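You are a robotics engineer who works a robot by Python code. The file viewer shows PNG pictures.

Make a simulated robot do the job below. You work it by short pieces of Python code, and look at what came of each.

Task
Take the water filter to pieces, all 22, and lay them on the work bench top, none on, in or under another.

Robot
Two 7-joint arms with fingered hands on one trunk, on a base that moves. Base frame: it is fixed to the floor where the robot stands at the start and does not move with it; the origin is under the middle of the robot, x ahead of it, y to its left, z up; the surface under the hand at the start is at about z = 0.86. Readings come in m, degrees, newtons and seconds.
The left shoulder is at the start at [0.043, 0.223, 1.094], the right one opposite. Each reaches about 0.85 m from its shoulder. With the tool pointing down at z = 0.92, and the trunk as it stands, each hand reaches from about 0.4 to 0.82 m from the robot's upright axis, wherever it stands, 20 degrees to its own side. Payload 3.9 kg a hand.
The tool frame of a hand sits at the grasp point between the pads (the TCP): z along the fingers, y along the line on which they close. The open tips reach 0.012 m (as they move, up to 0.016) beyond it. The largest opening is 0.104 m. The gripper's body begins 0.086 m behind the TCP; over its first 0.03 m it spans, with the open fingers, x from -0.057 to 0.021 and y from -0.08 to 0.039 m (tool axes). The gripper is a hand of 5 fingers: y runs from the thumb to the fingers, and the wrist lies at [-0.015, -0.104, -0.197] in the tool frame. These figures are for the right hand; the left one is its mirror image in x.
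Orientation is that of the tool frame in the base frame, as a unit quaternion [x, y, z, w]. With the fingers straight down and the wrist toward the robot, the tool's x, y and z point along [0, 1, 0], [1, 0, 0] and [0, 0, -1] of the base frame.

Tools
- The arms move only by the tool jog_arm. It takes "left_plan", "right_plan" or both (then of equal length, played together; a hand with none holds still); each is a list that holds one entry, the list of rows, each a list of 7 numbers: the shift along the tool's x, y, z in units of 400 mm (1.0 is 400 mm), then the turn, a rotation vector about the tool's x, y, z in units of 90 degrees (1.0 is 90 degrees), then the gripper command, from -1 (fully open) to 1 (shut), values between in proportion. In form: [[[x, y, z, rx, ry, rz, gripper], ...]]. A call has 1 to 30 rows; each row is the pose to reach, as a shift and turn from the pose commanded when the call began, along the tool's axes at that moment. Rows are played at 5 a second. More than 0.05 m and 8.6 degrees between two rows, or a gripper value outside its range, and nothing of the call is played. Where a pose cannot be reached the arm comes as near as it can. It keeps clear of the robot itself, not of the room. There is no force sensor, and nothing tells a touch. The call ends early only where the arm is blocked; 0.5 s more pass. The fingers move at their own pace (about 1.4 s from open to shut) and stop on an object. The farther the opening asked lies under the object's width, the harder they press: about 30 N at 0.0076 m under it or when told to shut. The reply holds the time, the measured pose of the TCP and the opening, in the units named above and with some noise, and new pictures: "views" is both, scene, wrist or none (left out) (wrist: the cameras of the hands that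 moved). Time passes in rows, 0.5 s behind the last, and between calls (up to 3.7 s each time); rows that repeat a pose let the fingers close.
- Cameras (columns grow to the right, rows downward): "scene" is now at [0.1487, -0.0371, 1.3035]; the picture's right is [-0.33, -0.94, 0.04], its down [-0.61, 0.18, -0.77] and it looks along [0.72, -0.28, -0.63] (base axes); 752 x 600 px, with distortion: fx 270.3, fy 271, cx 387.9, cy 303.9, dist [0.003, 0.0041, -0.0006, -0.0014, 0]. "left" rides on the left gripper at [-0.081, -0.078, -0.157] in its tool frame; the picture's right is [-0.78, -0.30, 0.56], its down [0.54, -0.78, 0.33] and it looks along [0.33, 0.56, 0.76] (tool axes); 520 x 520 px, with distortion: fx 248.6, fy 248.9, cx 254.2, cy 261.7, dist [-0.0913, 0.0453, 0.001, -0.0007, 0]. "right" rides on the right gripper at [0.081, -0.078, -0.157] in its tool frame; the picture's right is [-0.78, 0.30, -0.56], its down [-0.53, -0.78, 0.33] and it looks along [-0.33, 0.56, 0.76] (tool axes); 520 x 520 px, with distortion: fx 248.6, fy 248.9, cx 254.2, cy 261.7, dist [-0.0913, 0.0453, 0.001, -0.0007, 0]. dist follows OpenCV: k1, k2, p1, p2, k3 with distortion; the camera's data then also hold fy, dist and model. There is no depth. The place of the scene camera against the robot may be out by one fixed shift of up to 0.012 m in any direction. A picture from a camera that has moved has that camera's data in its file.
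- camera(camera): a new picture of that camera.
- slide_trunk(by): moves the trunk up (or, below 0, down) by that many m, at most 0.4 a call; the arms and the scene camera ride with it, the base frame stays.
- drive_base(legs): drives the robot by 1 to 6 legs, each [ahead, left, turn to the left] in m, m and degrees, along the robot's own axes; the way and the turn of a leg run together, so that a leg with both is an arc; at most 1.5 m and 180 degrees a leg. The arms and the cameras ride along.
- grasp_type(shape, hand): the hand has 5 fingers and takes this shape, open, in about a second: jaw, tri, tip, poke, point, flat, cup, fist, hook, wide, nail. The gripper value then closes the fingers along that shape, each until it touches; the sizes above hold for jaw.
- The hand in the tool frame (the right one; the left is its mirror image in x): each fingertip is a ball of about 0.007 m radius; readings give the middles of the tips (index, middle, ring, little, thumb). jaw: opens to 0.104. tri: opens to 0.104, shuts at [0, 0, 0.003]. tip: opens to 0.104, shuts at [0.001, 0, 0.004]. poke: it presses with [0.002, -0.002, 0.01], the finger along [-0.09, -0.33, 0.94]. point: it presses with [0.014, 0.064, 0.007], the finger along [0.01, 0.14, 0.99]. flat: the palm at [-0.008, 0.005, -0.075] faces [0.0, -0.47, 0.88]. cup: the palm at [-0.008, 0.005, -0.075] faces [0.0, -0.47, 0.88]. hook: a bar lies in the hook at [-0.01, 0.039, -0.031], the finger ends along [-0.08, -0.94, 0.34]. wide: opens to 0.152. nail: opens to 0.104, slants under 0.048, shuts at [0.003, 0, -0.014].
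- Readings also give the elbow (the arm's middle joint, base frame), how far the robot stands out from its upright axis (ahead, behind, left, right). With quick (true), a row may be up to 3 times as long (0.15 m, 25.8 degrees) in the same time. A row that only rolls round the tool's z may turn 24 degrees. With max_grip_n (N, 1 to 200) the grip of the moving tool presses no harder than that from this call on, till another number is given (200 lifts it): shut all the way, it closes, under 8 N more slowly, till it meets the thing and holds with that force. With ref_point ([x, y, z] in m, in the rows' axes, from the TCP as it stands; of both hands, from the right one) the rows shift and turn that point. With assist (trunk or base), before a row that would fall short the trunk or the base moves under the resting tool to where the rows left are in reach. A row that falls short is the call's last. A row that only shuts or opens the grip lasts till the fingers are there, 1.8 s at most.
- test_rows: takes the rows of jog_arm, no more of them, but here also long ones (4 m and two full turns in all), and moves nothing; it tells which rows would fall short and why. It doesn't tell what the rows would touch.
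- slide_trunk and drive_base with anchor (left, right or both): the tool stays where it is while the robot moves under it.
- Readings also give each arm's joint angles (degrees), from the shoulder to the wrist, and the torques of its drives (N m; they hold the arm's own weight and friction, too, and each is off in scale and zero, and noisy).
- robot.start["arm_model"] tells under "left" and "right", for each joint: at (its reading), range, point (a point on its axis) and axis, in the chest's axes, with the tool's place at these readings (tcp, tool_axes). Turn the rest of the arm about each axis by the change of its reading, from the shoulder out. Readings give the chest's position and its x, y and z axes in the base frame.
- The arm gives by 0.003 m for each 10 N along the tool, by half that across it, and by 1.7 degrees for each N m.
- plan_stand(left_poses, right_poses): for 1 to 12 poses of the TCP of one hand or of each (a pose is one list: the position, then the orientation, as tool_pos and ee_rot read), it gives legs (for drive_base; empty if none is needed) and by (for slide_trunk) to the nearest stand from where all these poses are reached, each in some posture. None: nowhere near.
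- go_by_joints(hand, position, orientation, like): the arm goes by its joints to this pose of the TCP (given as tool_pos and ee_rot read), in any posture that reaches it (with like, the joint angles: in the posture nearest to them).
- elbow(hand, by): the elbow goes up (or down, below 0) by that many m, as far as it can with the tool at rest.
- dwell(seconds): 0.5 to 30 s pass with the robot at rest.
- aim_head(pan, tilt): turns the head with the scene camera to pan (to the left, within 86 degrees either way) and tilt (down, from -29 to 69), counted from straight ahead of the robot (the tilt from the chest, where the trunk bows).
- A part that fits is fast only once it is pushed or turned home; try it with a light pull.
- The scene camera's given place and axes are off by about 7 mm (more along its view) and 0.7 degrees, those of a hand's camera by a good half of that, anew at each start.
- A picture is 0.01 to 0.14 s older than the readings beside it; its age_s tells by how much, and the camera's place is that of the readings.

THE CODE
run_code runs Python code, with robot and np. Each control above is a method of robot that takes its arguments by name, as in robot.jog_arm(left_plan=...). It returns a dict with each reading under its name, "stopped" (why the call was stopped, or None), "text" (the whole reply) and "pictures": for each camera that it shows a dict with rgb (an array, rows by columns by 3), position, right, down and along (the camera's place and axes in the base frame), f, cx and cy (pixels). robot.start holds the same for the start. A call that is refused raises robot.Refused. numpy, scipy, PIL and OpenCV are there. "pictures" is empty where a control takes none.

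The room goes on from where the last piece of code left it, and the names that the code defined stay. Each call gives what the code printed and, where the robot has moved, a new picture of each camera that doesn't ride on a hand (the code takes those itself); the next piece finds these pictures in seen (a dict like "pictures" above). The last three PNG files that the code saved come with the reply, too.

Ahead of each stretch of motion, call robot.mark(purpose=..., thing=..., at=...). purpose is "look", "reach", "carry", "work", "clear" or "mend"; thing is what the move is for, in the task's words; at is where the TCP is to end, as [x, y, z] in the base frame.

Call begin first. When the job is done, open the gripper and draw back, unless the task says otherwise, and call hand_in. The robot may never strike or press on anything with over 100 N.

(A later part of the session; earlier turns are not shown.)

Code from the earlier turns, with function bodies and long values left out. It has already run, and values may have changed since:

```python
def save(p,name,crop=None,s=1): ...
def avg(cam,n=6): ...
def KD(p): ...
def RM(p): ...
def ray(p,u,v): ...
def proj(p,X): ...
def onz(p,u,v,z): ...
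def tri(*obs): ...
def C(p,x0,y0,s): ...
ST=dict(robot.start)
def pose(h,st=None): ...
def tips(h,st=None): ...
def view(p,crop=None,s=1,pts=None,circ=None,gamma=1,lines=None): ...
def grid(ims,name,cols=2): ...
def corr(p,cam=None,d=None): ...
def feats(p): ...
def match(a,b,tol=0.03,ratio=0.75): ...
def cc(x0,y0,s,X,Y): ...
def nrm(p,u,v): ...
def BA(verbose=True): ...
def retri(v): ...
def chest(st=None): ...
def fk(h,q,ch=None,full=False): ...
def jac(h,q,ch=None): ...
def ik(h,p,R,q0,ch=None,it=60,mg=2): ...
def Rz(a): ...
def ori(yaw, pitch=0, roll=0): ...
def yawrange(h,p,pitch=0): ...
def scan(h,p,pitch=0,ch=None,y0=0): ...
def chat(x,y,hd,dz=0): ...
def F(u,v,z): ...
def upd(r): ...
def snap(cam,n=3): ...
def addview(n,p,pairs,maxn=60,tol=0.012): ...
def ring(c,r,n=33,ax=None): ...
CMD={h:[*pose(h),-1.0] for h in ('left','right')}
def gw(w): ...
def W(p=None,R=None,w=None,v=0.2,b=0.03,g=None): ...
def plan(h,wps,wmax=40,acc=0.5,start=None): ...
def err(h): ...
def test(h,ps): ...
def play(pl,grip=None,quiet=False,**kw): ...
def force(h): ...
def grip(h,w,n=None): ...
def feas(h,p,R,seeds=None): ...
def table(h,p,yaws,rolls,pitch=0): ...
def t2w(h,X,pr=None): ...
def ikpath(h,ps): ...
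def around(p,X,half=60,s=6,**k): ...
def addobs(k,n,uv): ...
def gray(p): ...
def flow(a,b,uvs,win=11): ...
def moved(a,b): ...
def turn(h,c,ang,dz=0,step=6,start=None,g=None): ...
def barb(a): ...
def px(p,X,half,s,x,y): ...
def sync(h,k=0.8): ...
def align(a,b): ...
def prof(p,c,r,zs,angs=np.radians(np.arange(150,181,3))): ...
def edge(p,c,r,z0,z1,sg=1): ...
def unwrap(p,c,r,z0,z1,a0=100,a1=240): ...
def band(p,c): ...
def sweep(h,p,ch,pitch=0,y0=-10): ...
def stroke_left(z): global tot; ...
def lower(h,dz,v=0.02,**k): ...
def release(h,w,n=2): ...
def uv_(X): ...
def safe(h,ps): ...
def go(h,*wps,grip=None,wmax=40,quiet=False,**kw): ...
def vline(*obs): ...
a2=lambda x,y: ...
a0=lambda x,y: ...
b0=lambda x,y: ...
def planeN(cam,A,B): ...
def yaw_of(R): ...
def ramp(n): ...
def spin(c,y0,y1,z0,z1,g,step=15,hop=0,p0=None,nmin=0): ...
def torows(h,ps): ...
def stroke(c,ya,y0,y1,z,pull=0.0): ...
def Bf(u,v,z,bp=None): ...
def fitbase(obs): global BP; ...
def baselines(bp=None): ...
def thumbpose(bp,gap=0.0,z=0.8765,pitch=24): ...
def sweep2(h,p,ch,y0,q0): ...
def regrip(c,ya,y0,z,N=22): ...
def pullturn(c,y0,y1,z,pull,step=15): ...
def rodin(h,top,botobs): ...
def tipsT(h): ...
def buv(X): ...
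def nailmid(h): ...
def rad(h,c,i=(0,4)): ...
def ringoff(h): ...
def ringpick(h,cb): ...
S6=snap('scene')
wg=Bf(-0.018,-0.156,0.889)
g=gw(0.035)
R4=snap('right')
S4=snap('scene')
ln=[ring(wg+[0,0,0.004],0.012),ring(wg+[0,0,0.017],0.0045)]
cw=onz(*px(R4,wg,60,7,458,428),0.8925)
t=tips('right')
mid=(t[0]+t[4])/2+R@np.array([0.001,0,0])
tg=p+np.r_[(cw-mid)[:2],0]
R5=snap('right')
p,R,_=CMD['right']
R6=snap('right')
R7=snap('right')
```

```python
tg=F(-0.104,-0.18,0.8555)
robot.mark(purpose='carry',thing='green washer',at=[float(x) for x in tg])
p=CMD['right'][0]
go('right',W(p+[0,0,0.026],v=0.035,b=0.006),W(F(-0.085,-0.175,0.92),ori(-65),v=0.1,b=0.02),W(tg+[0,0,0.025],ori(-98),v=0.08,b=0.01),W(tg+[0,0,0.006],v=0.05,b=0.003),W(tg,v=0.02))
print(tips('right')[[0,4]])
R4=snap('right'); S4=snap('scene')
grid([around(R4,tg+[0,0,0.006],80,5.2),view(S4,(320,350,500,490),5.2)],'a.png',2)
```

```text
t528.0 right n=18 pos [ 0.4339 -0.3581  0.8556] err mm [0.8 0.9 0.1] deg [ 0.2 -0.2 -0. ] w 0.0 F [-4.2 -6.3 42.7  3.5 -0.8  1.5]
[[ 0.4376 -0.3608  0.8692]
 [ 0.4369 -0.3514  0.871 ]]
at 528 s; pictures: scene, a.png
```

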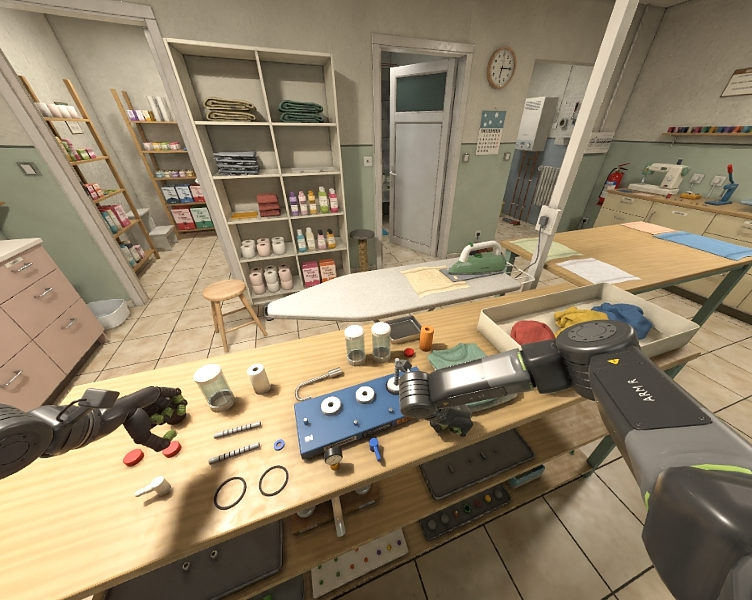

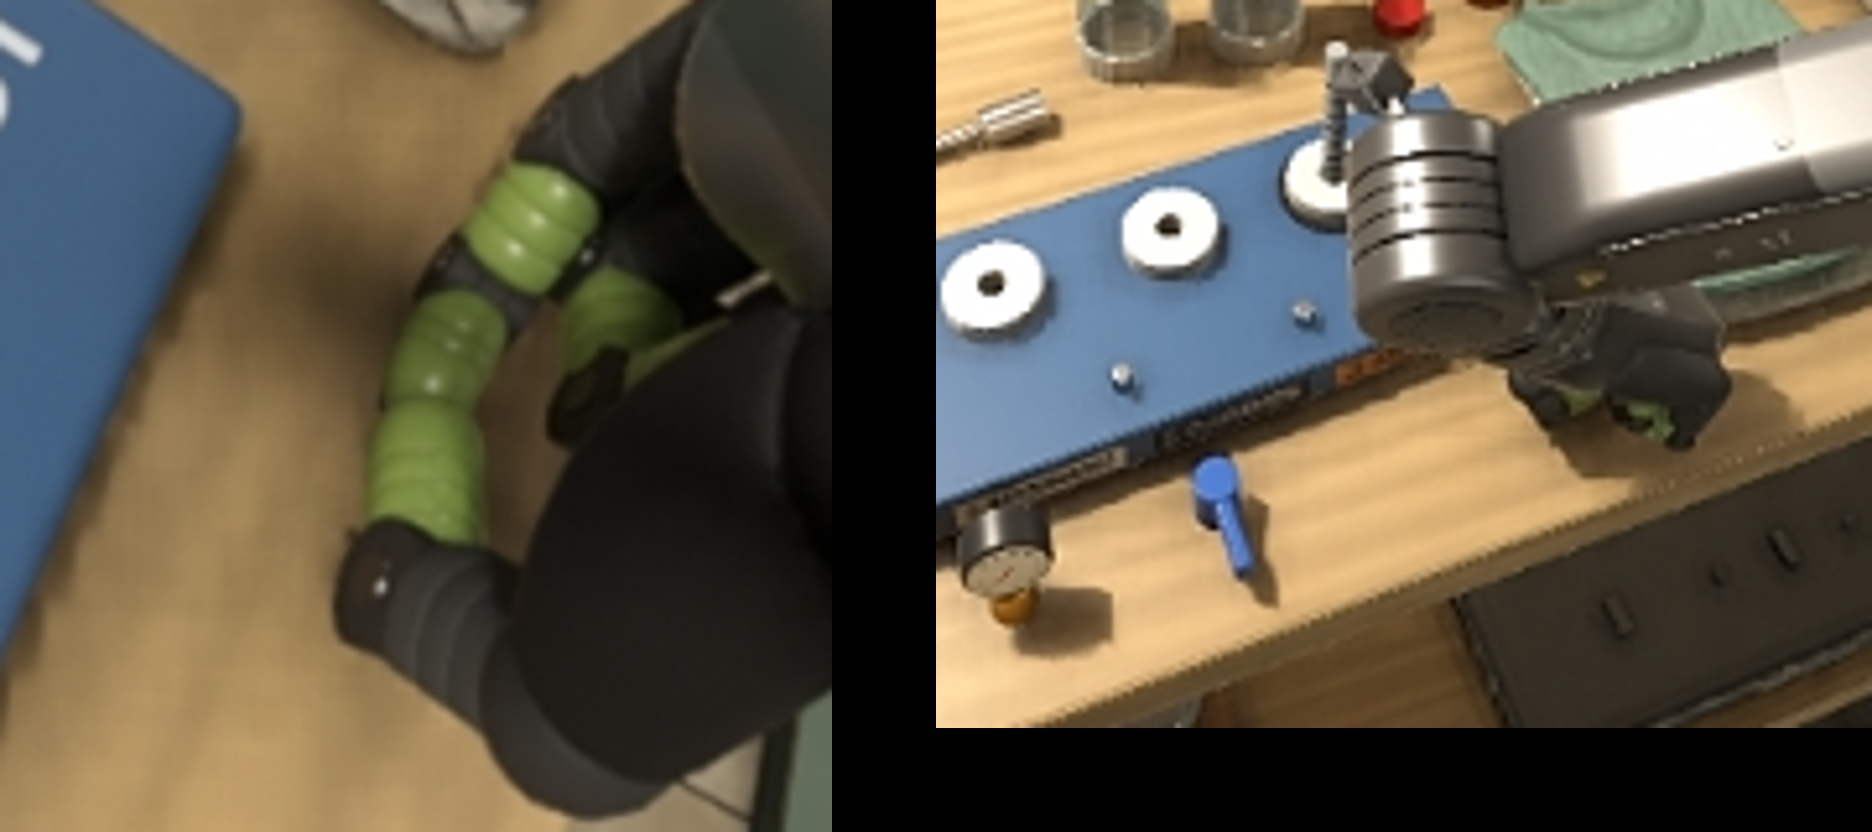

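```python
view(R4,None,2.2).save('a.png')
L4=snap('left'); view(L4,None,2,gamma=1.4).save('b.png')
```

```text
at 528 s; pictures: a.png, b.png
```

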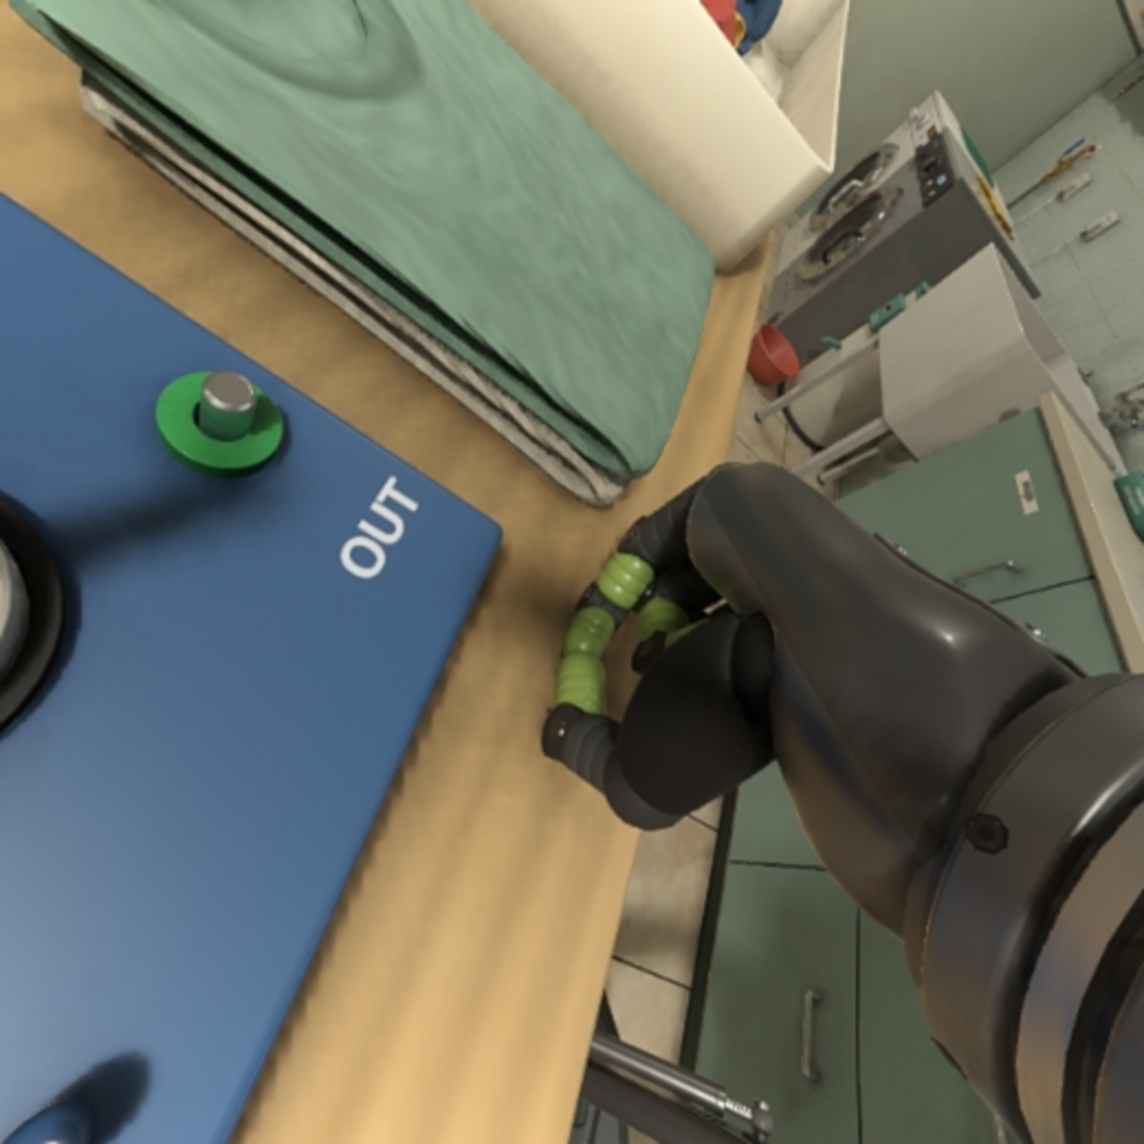

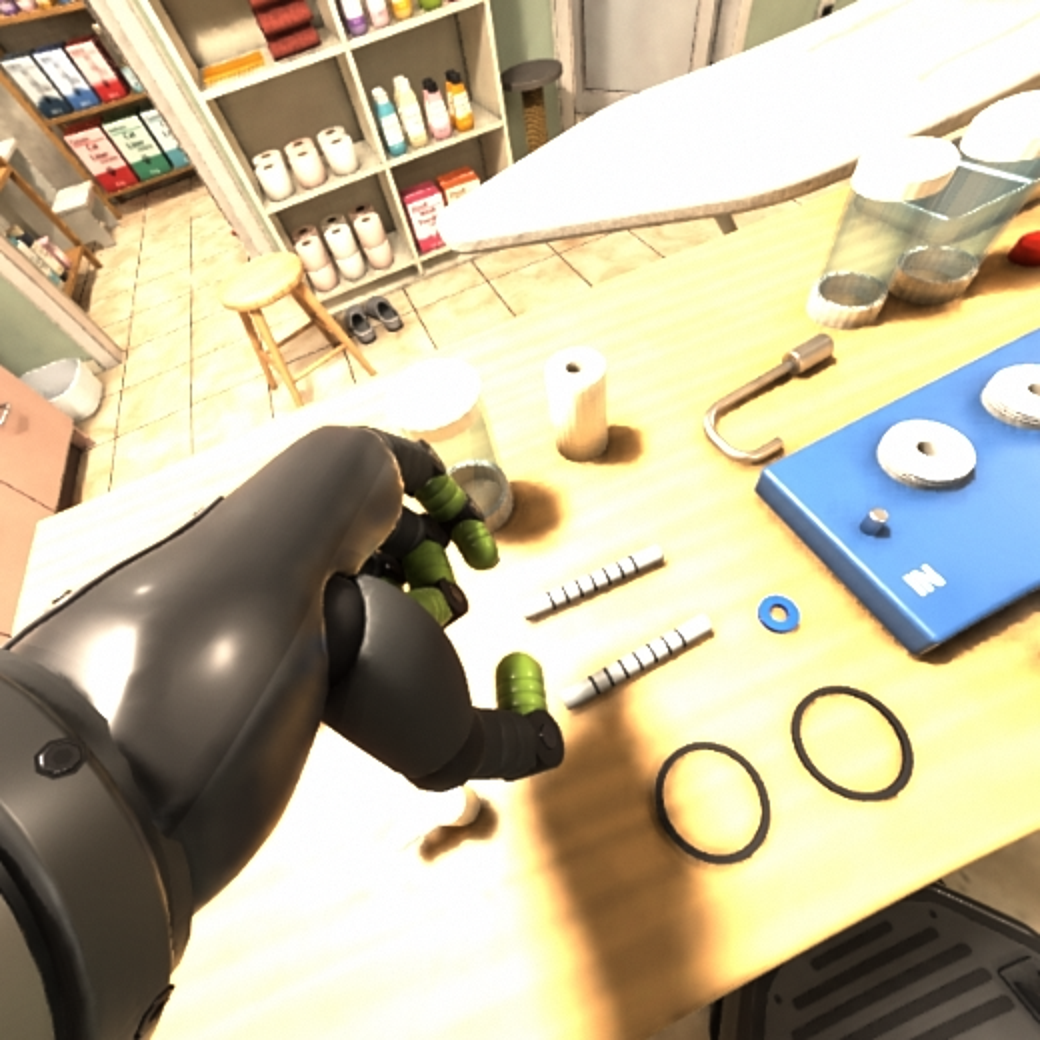

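```python
q=C(R4,0,0,2.2)
T=tri(q(228,390),px(R5,wg,50,6,376,286),px(R7,wg,50,6,372,284)); print(T)
print(onz(*q(220,418),0.8925),onz(*px(R5,wg,50,6,323,306),0.8925))
cw=np.r_[T[0][:2],0.889]
robot.mark(purpose='mend',thing='green washer',at=[float(x) for x in cw-[0,0,0.007]])
p,R,_=CMD['right']; R1=ori(-8); g0=cw-R1@np.array([0.0025,-0.0005,0])
go('right',W(p+[0,0,0.055],w=0.02,v=0.1,b=0.02),W(F(-0.05,-0.17,0.93),ori(-35),w=0.034,v=0.12,b=0.02),W(np.r_[g0[:2],0.925],R1,v=0.1,b=0.01),W(np.r_[g0[:2],0.898],v=0.05))
t=tips('right'); print((t[0]+t[4])/2-cw)
R4=snap('right')
around(R4,wg,50,8,lines=[ring(cw+[0,0,0.004],0.012),ring(T[0],0.0045)]).save('a.png')
```

```text
(array([ 0.5544, -0.365 ,  0.9019]), [0.0001, 0.0002, 0.0001])
[ 0.5548 -0.3637  0.8925] [ 0.5537 -0.3642  0.8925]
t531.8 right n=17 pos [ 0.5537 -0.3688  0.8974] err mm [-0.8 -1.3 -0.6] deg [ 0.2 -0.1  0. ] w 0.0331 F [-4.3 -1.1 43.9 -0.3  4.1  0.8]
[-0.0008 -0.0019  0.0231]
at 532 s; pictures: scene, a.png
```

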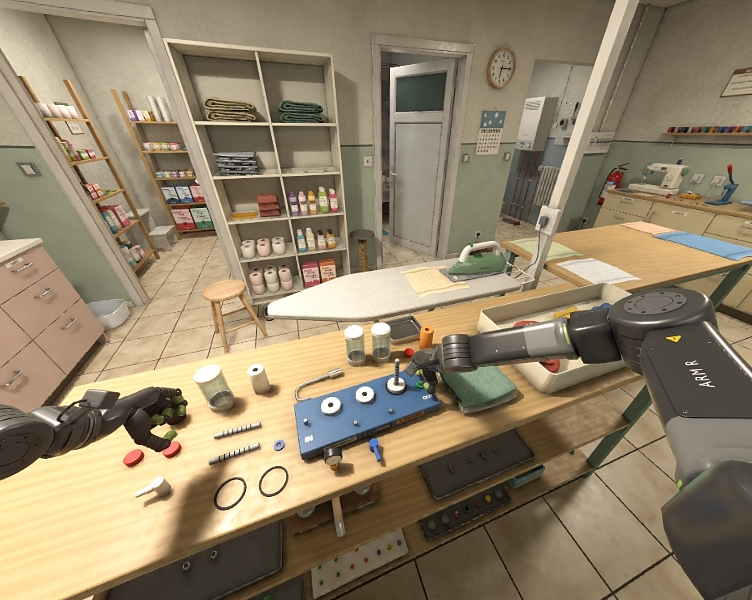

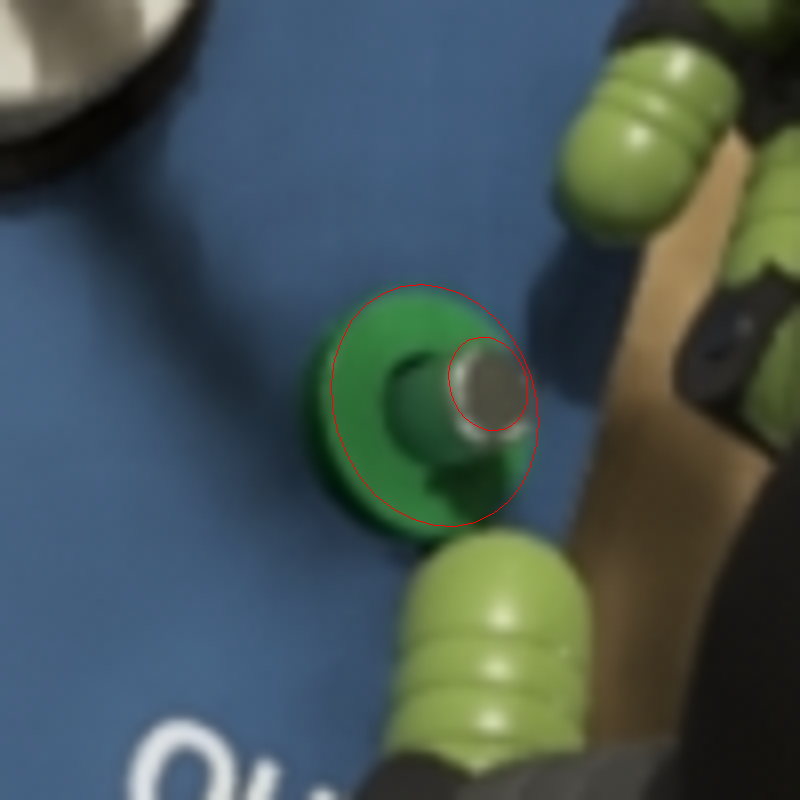

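```python
Rs=[snap('right') for _ in range(1)]; R4=Rs[0]
t=tips('right'); 
around(R4,wg,50,10,circ=[(t[0],0.007),(t[4],0.007)],lines=[ring(cw+[0,0,0.003],0.012),ring(cw+[0,0,-0.001],0.012)],gamma=0.8).save('a.png')
print(t[[0,4]],pose('right')[0])
```

```text
[[ 0.5777 -0.3702  0.9112]
 [ 0.5295 -0.3636  0.913 ]] [ 0.5537 -0.3688  0.8974]
at 532 s; pictures: a.png
```

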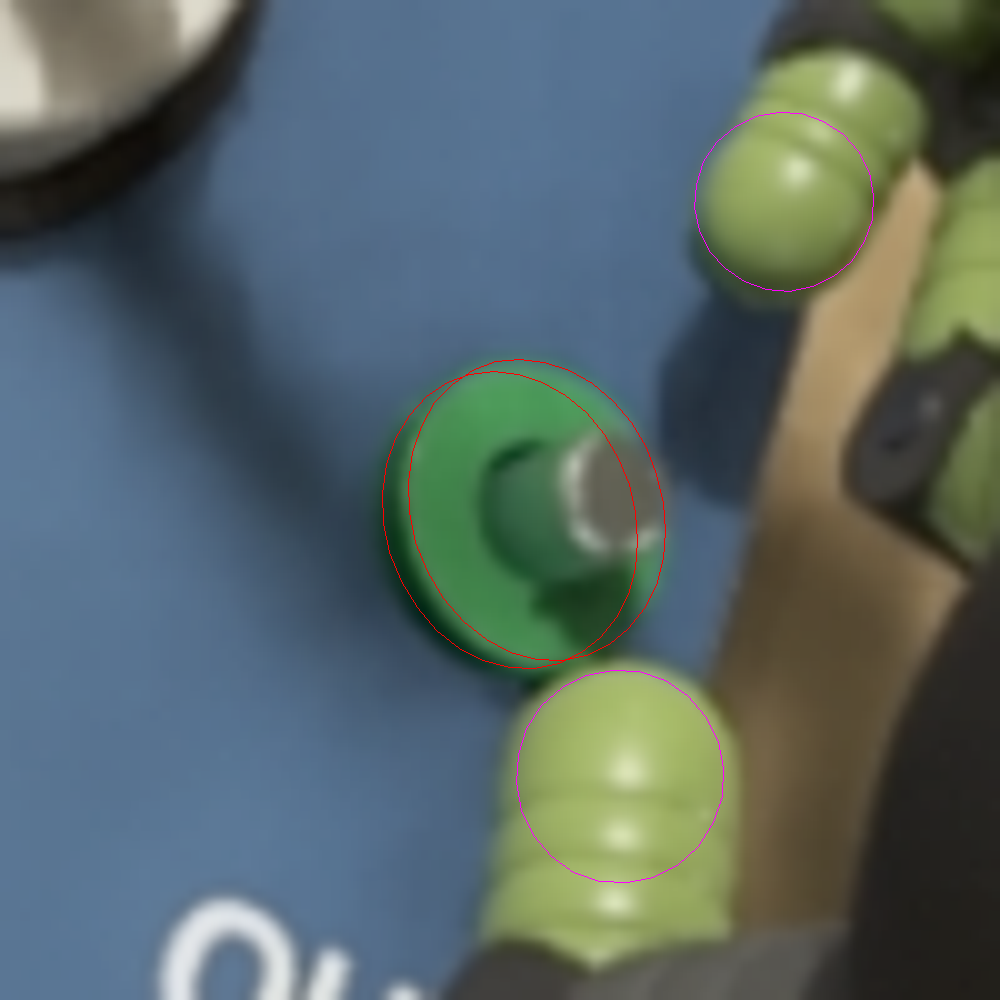

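```python
cw=np.array([0.5534,-0.3648,0.889])
p,R,_=CMD['right']; tg=p+[-0.0012,0.001,0]; tg[2]=0.8812
go('right',W(tg+[0,0,0.007],v=0.03,b=0.003),W(tg,v=0.015)); t=tips('right'); print(rad('right',cw),(t[0]+t[4])/2-cw)
p,R,_=CMD['right']
play({'right':[(p,R,1.0)]*5},grip=5); print(rad('right',cw),tipsT('right')[[0,4]])
R6=snap('right')
tt=tipsT('right'); sh=R@np.array([0,np.clip((tt[0,1]+tt[4,1])/2+0.0005,-0.0015,0.0015),0]); print(sh)
go('right',W(p+sh+[0,0,0.004],v=0.012,b=0.001),W(p+sh+[0,0,0.023],v=0.014)); print(rad('right',cw),tipsT('right')[[0,4]])
R7=snap('right')
grid([around(R6,wg,50,8),around(R7,wg,50,8)],'a.png',2)
```

```text
t533.1 right n=4 pos [ 0.5531 -0.3672  0.8829] err mm [-0.2 -0.7  1.7] deg [ 0.2 -0.3 -0.2] w 0.0333 F [-5.6 -1.4 41.   0.   4.4  1.1]
(array([0.8966, 0.8984]), array([0.0233, 0.0247])) [-0.0008 -0.0002  0.0085]
t534.7 right n=5 pos [ 0.5539 -0.3651  0.8832] err mm [0.6 1.4 2. ] deg [ 0.2 -0.1 -0.1] w 0.0197 F [-4.  -3.7 42.2  0.2  5.3  1.4]
(array([0.8976, 0.8986]), array([0.0164, 0.0169])) [[ 0.003   0.0157 -0.0144]
 [ 0.002  -0.0173 -0.0154]]
[-0.0003  0.      0.    ]
t536.8 right n=9 pos [ 0.5507 -0.3661  0.9027] err mm [-2.3  0.4 -1.5] deg [ 0.2 -0.1 -0.1] w 0.0192 F [-6.8 -3.1 48.8 -0.   5.2  1.3]
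(array([0.9171, 0.9178]), array([0.0133, 0.0191])) [[ 0.003   0.0157 -0.0144]
 [ 0.0016 -0.0166 -0.0151]]
at 537 s; pictures: scene, a.png
```

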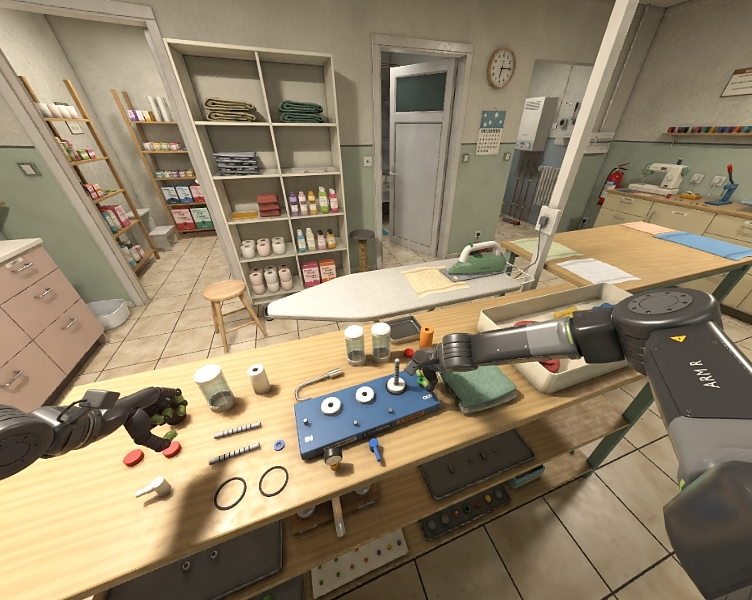

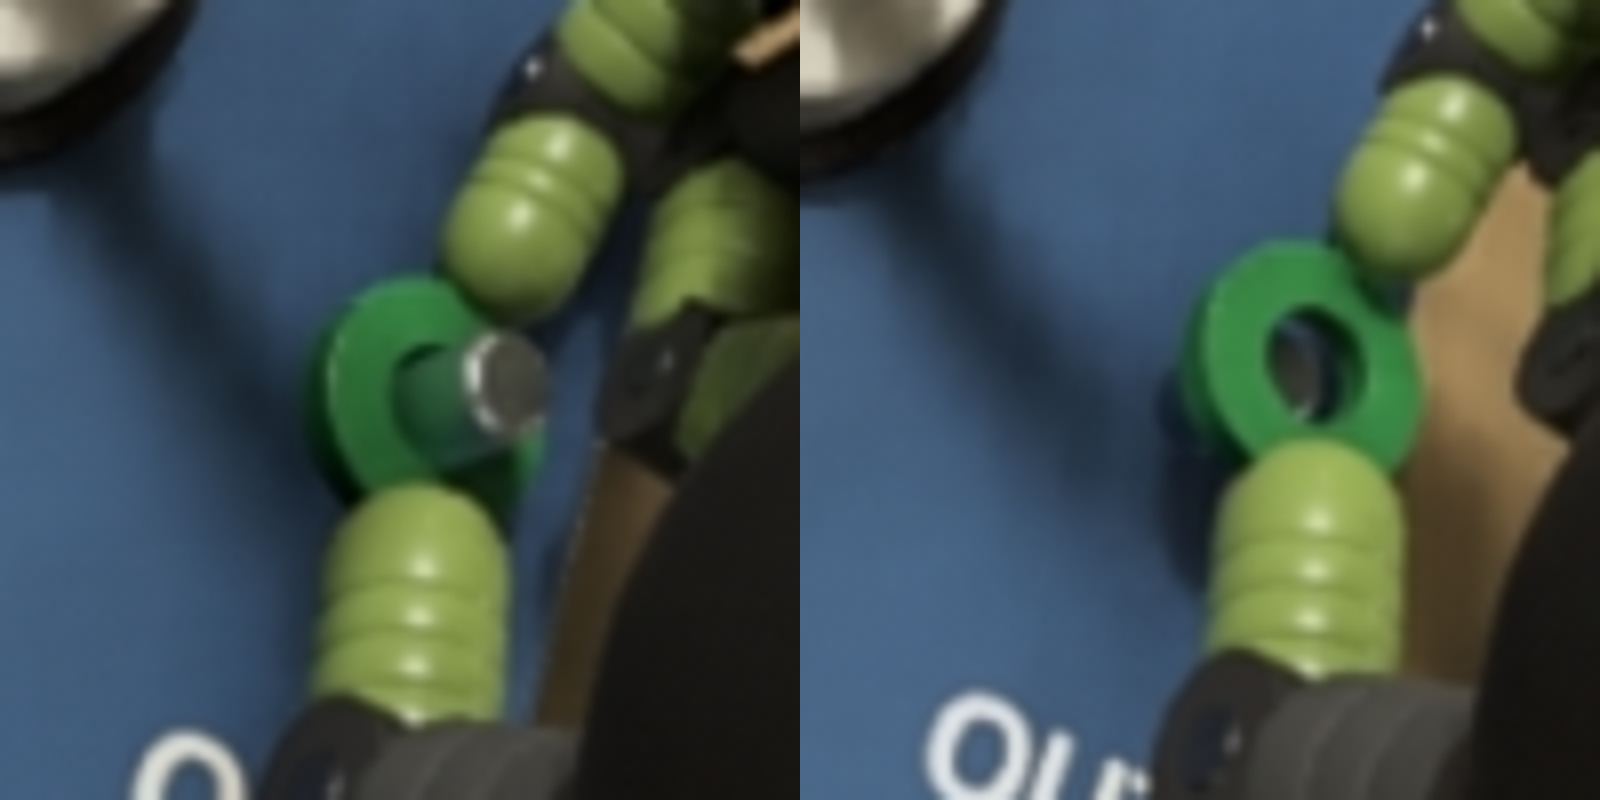

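```python
tg=F(-0.104,-0.18,0.8555)
robot.mark(purpose='carry',thing='green washer',at=[float(x) for x in tg])
p=CMD['right'][0]
go('right',W(p+[-0.002,0,0.012],v=0.035,b=0.006),W(F(-0.085,-0.175,0.916),ori(-65),v=0.08,b=0.02),W(tg+[0,0,0.025],ori(-98),v=0.07,b=0.01),W(tg+[0,0,0.006],v=0.05,b=0.003),W(tg,v=0.02),wmax=35)
print(tips('right')[[0,4]])
R4=snap('right'); S4=snap('scene')
grid([around(R4,tg+[0,0,0.006],80,5.2),view(S4,(320,350,500,490),5.2)],'a.png',2)
```

```text
t540.7 right n=18 pos [ 0.4328 -0.3587  0.855 ] err mm [-0.3  0.3 -0.5] deg [ 0.1 -0.  -0. ] w 0.0193 F [-4.6 -8.6 41.1  4.1 -0.9  1.7]
[[ 0.4336 -0.3747  0.8694]
 [ 0.4367 -0.3425  0.8701]]
at 541 s; pictures: scene, a.png
```

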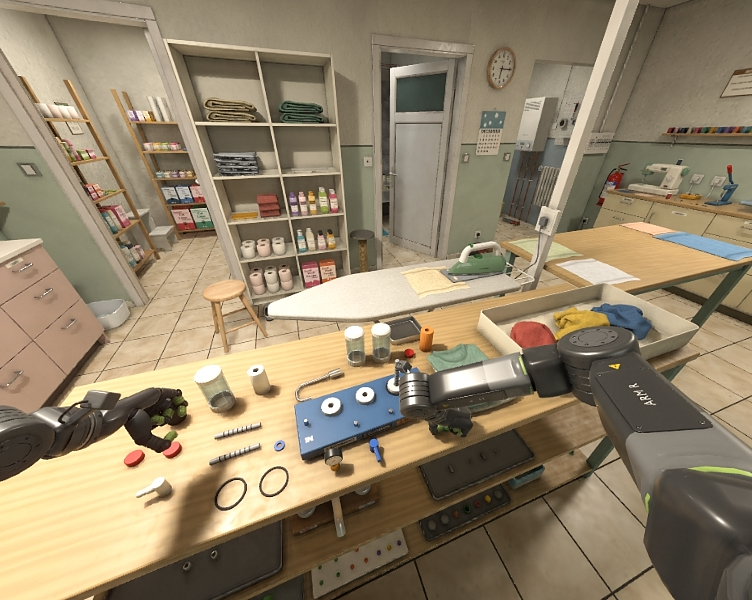

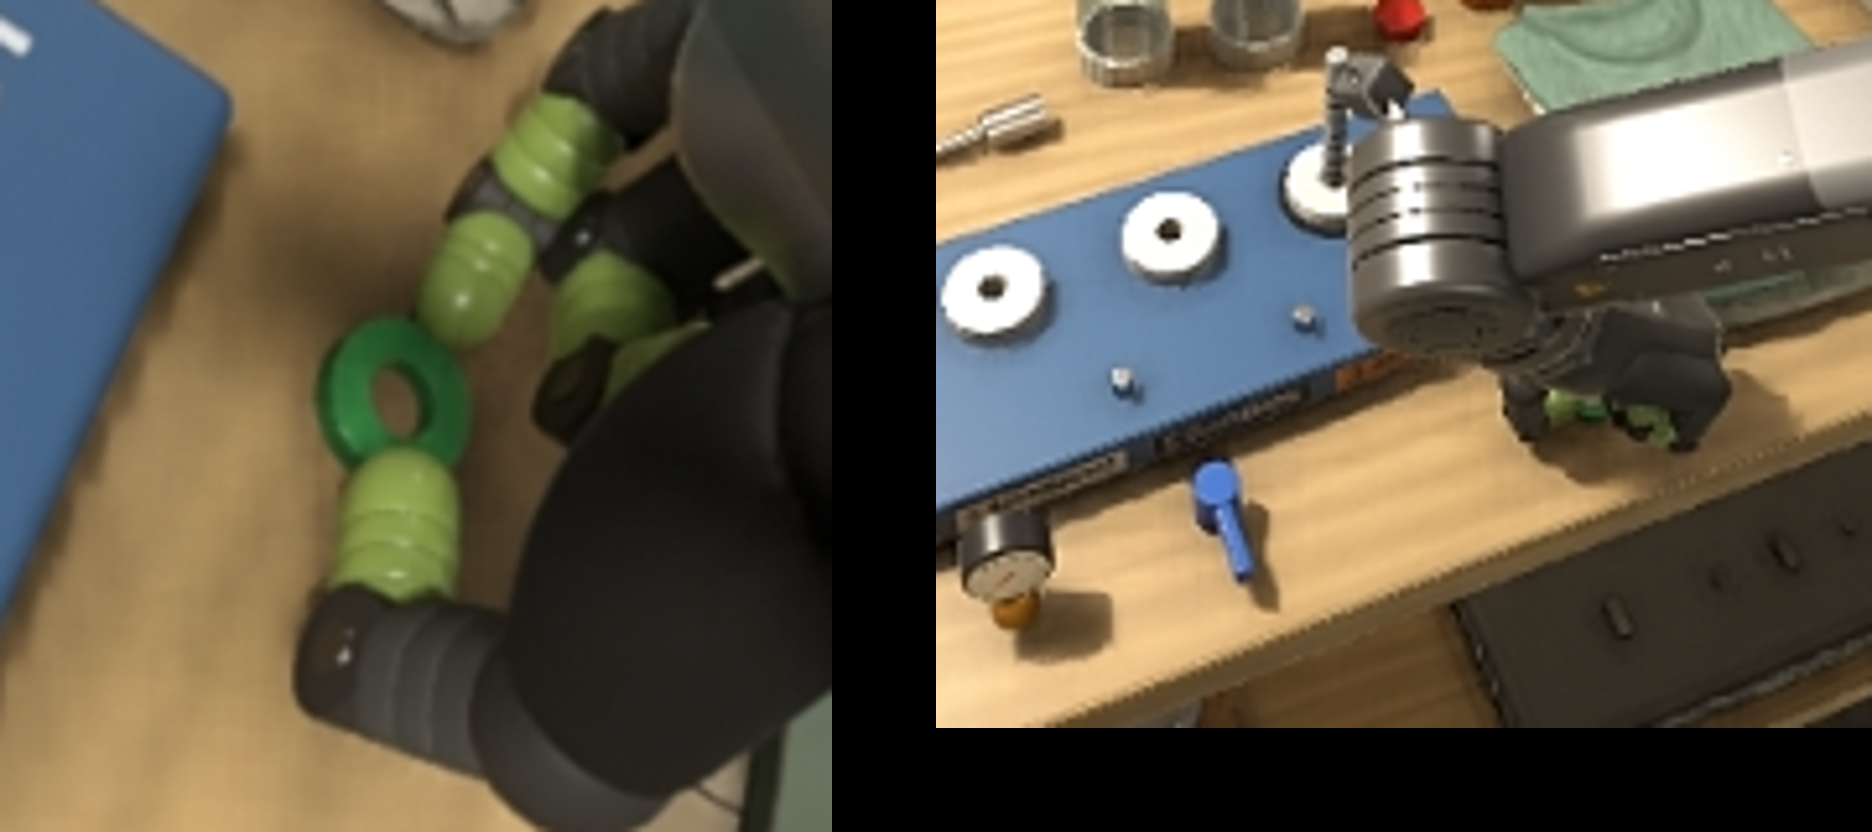

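```python
r3=np.array([0.583,-0.3008,0.968])
for ro in (-75,-80,-85):
    print(ro,[ (y,feas('left',r3+0.012*ori(y,0,ro)[:,2],ori(y,0,ro),[[55,18,-75,75,-106,11,-120]]) is not None) for y in (-30,-25,-20,-15,-10,-5,0)])
table('left',F(-0.055,0.555,0.858),range(-40,21,10),(0,10,20))
q=C(L4,0,0,2); print('bench BL corner',uv_(onz(*q(38,520),0.862)),uv_(onz(*q(0,635),0.862)),'front',uv_(onz(*q(560,1040),0.862)))
for y in (-20,-15,-10):
    Rr=ori(y,0,-80); g3=r3+0.012*Rr[:,2]; p=CMD['left'][0]
    ps=plan('left',[W(F(-0.01,0.15,1.02),ori(y,0,-62),v=0.2,b=0.05),W(g3-0.07*Rr[:,2]+[0,0,0.012],Rr,w=0.03,v=0.18,b=0.03),W(g3-0.03*Rr[:,2],v=0.08),W(g3,v=0.05),W(g3+[0,0,0.03])])
    print(y,test('left',ps)[:220])
```

```text
-75 [(-30, False), (-25, True), (-20, True), (-15, True), (-10, True), (-5, True), (0, True)]
-80 [(-30, False), (-25, False), (-20, True), (-15, True), (-10, True), (-5, True), (0, True)]
-85 [(-30, False), (-25, False), (-20, True), (-15, True), (-10, True), (-5, True), (0, True)]
left [0.649 0.345 0.858] pitch 0 yaws [-40, -30, -20, -10, 0, 10, 20]
   0  . . X X X X X
  10  . X X X X X X
  20  X X X X X X X
bench BL corner [0.306 0.779 0.862] [0.18  0.781 0.862] front [-0.174  0.421  0.862]
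-20 left hand would fall short: row 12, 13, 14, 15, 16, 17, 18 (row 12: joint 7 at its end (1 is at the shoulder); short by 0.005 m and 0.0 degrees; another posture of the arm reaches the last pose; with assist the robot loo
-15 every row is in reach
left fingertips at the last pose, as now bent (base frame): [[0.607, -0.306, 1.002], [0.589, -0.264, 0.997], [0.589, -0.253, 0.982], [0.589, -0.244, 0.972], [0.56, -0.291, 1.002]]
-10 every row is in reach
left fingertips at the last pose, as now bent (base frame): [[0.608, -0.304, 1.002], [0.586, -0.264, 0.997], [0.585, -0.253, 0.983], [0.584, -0.244, 0.972], [0.56, -0.293, 1.002]]
at 541 s; pictures: scene
```

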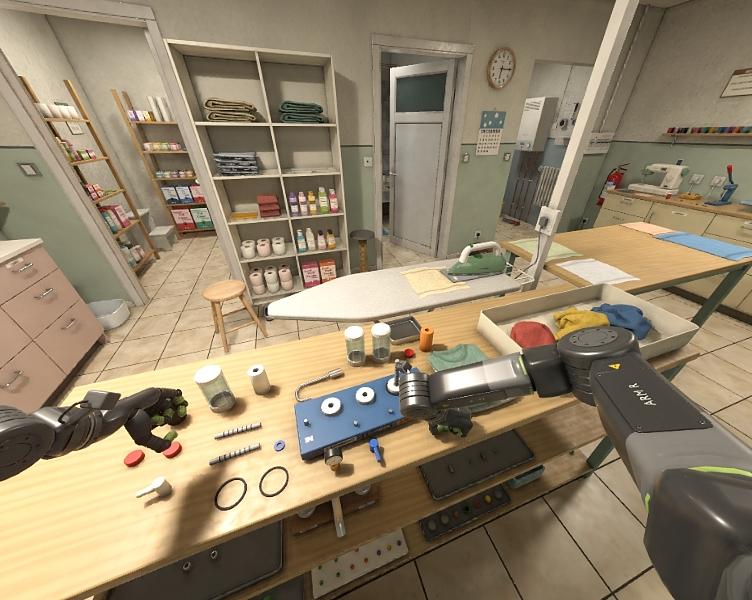

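```python
Rr=ori(-13,0,-74); r3=np.array([0.583,-0.3008,0.969]); g3=r3+0.012*Rr[:,2]
p=CMD['left'][0]
pl_=plan('left',[W(F(-0.01,0.17,1.03),ori(-13,0,-58),v=0.2,b=0.05),W(g3-0.08*Rr[:,2]+[0,0,0.012],Rr,w=0.03,v=0.18,b=0.03),W(g3-0.032*Rr[:,2],v=0.08)])
q=np.array(ST['left_joint angles'])
for pp,RR,_ in pl_+[(g3,Rr,0)]:
    q,e=ik('left',pp,RR,q); P=fk('left',q,None,True)[2]
print('j6',uv_(P[5]),'j5',uv_(P[4]),'elbow',uv_(P[3]),q.round(0))
assert P[5][2]>0.995
robot.mark(purpose='clear',thing='green washer',at=[float(x) for x in F(-0.02,-0.29,1.0)])
play({'right':release('right',0.031,2)},quiet=True)
p=CMD['right'][0]
pr=plan('right',[W(p+[0,0,0.075],v=0.08,b=0.02),W(F(-0.02,-0.28,1.0),ori(-15),w=0.0555,v=0.16)])
robot.mark(purpose='reach',thing='third core rod',at=[float(x) for x in g3])
pl_=[tuple(CMD['left'])]*4+pl_
safe('left',pl_); safe('right',pr)
play({'left':pl_,'right':pr})
L4=snap('left'); S4=snap('scene'); R4=snap('right')
ln=[[np.r_[r3[:2],0.903],np.r_[r3[:2],0.991]]]
grid([around(L4,r3-[0,0,0.02],90,4.7,gamma=1.3,lines=ln),view(S4,(270,330,460,490),5.2,lines=ln)],'a.png',2)
view(R4,None,1.8,lines=ln).save('b.png'); print(tipsT('left')[[0,4]])
```

```text
j6 [-0.077  0.093  1.006] j5 [-0.201  0.25   1.05 ] elbow [-0.27   0.313  1.082] [  52.   -2.  -77.   53. -134.    0.  -94.]
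t547.5 left n=19 pos [ 0.5885 -0.2815  0.9754] err mm [1.2 0.6 0.9] deg [-0.3 -0.2 -0. ] w 0.0303 F [ 90.  -14.2   6.8   0.5   7.9 -39.9]
t547.5 right n=19 pos [ 0.4928 -0.4753  0.9979] err mm [ 0.7  0.2 -2.1] deg [0.3 0.  0. ] w 0.0551 F [-1.9  2.2 33.1 -0.4  2.5 -0.1]
[[-0.0018  0.0224 -0.0126]
 [-0.0011 -0.0235 -0.0143]]
at 548 s; pictures: scene, a.png, b.png
```

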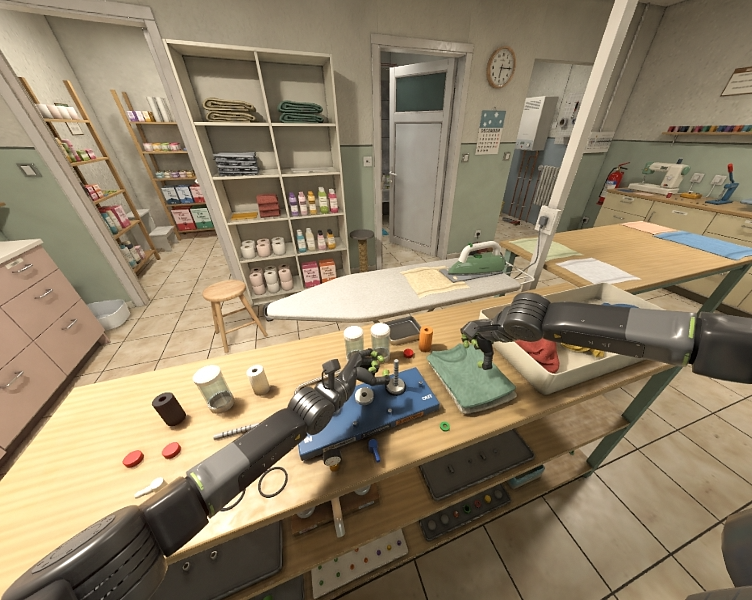

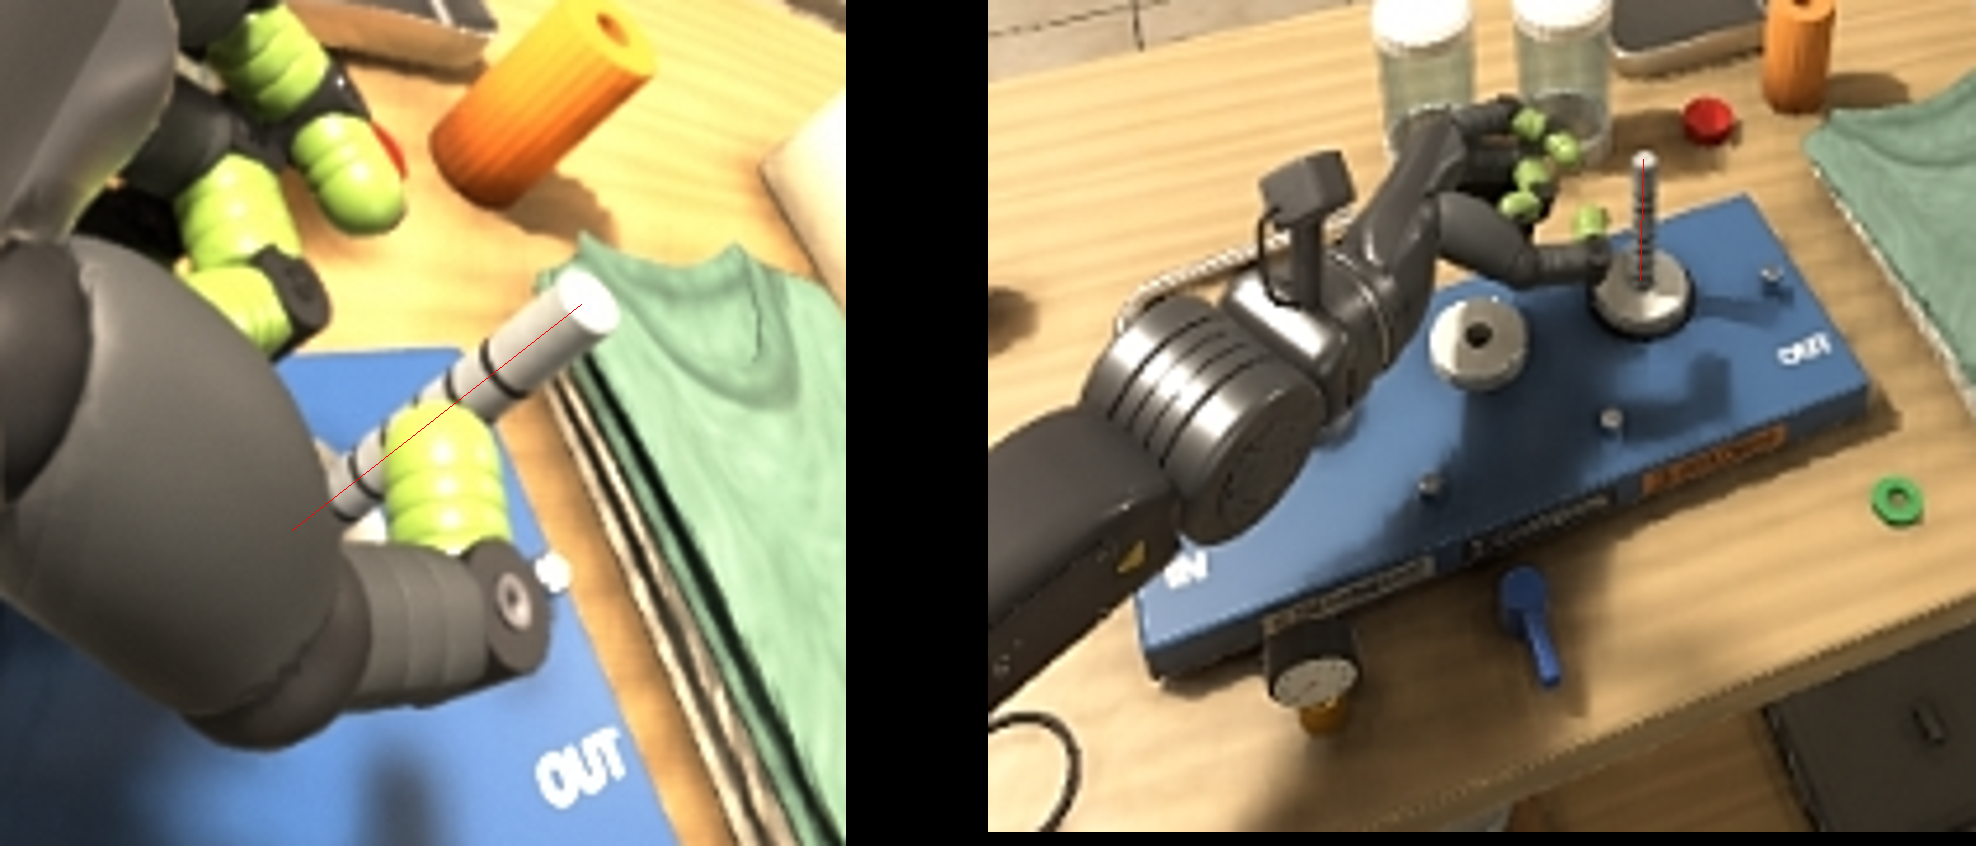

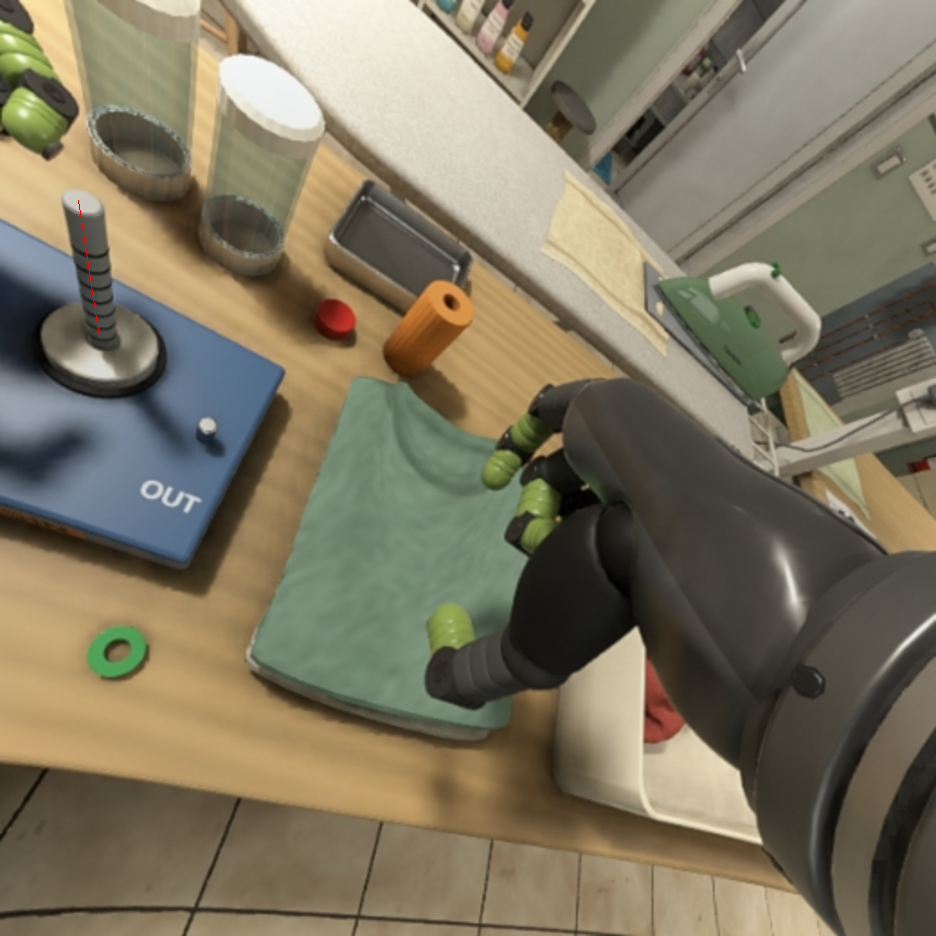

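```python
a=C(S4,270,330,5.2); cen=r3-[0,0,0.02]
t3=tri(px(L4,cen,90,4.7,587,302),a(657,159),C(R4,0,0,1.8)(83,202)); print(t3)
r3=np.r_[t3[0][:2],0.969]; g3=r3+0.012*Rr[:,2]-[0.0007,0.0007,0.0005]
go('left',W(g3,v=0.05))
t=tips('left'); print((t[0]+t[4])/2-r3)
p,R,_=CMD['left']; play({'left':[(p,R,1.0)]*2},grip=10)
print(tipsT('left')[[0,4]])
L5=snap('left'); R5=snap('right')
robot.mark(purpose='work',thing='third core rod',at=[float(x) for x in g3+[0,0,0.02]])
lower('left',-0.02,v=0.025); print(tipsT('left')[[0,4]])
L4=snap('left'); S4=snap('scene'); R4=snap('right')
grid([around(L5,cen,90,3.6,gamma=1.3),around(L4,cen,90,3.6,gamma=1.3),view(S4,(340,330,440,430),6.4),view(R5,(0,40,180,220),3.6),view(R4,(0,40,180,220),3.6)],'a.png',3)
```

```text
(array([ 0.5832, -0.3019,  0.991 ]), [0.0003, 0.0005, 0.0003])
t548.7 left n=4 pos [ 0.5819 -0.3137  0.9675] err mm [2.  0.1 2.3] deg [-0.1 -0.1  0.1] w 0.0303 F [ 91.5 -25.1   3.6  -0.1   7.7 -38.3]
[0.001  0.0005 0.0036]
t550.9 left n=2 pos [ 0.582  -0.3134  0.9677] err mm [2.1 0.4 2.5] deg [-0.1 -0.1  0.1] w 0.0059 F [ 91.  -27.    2.9  -0.1   7.4 -37.2]
[[-0.0037  0.0077 -0.0133]
 [-0.0032 -0.0137 -0.015 ]]
t552.2 left n=5 pos [ 0.5814 -0.3121  0.9866] err mm [1.5 1.7 1.4] deg [-0.2 -0.3  0.1] w 0.0059 F [ 86.4 -17.2  10.2   1.4   7.1 -38.5]
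[[-0.0037  0.0077 -0.0133]
 [-0.0032 -0.0137 -0.015 ]]
at 552 s; pictures: scene, a.png
```

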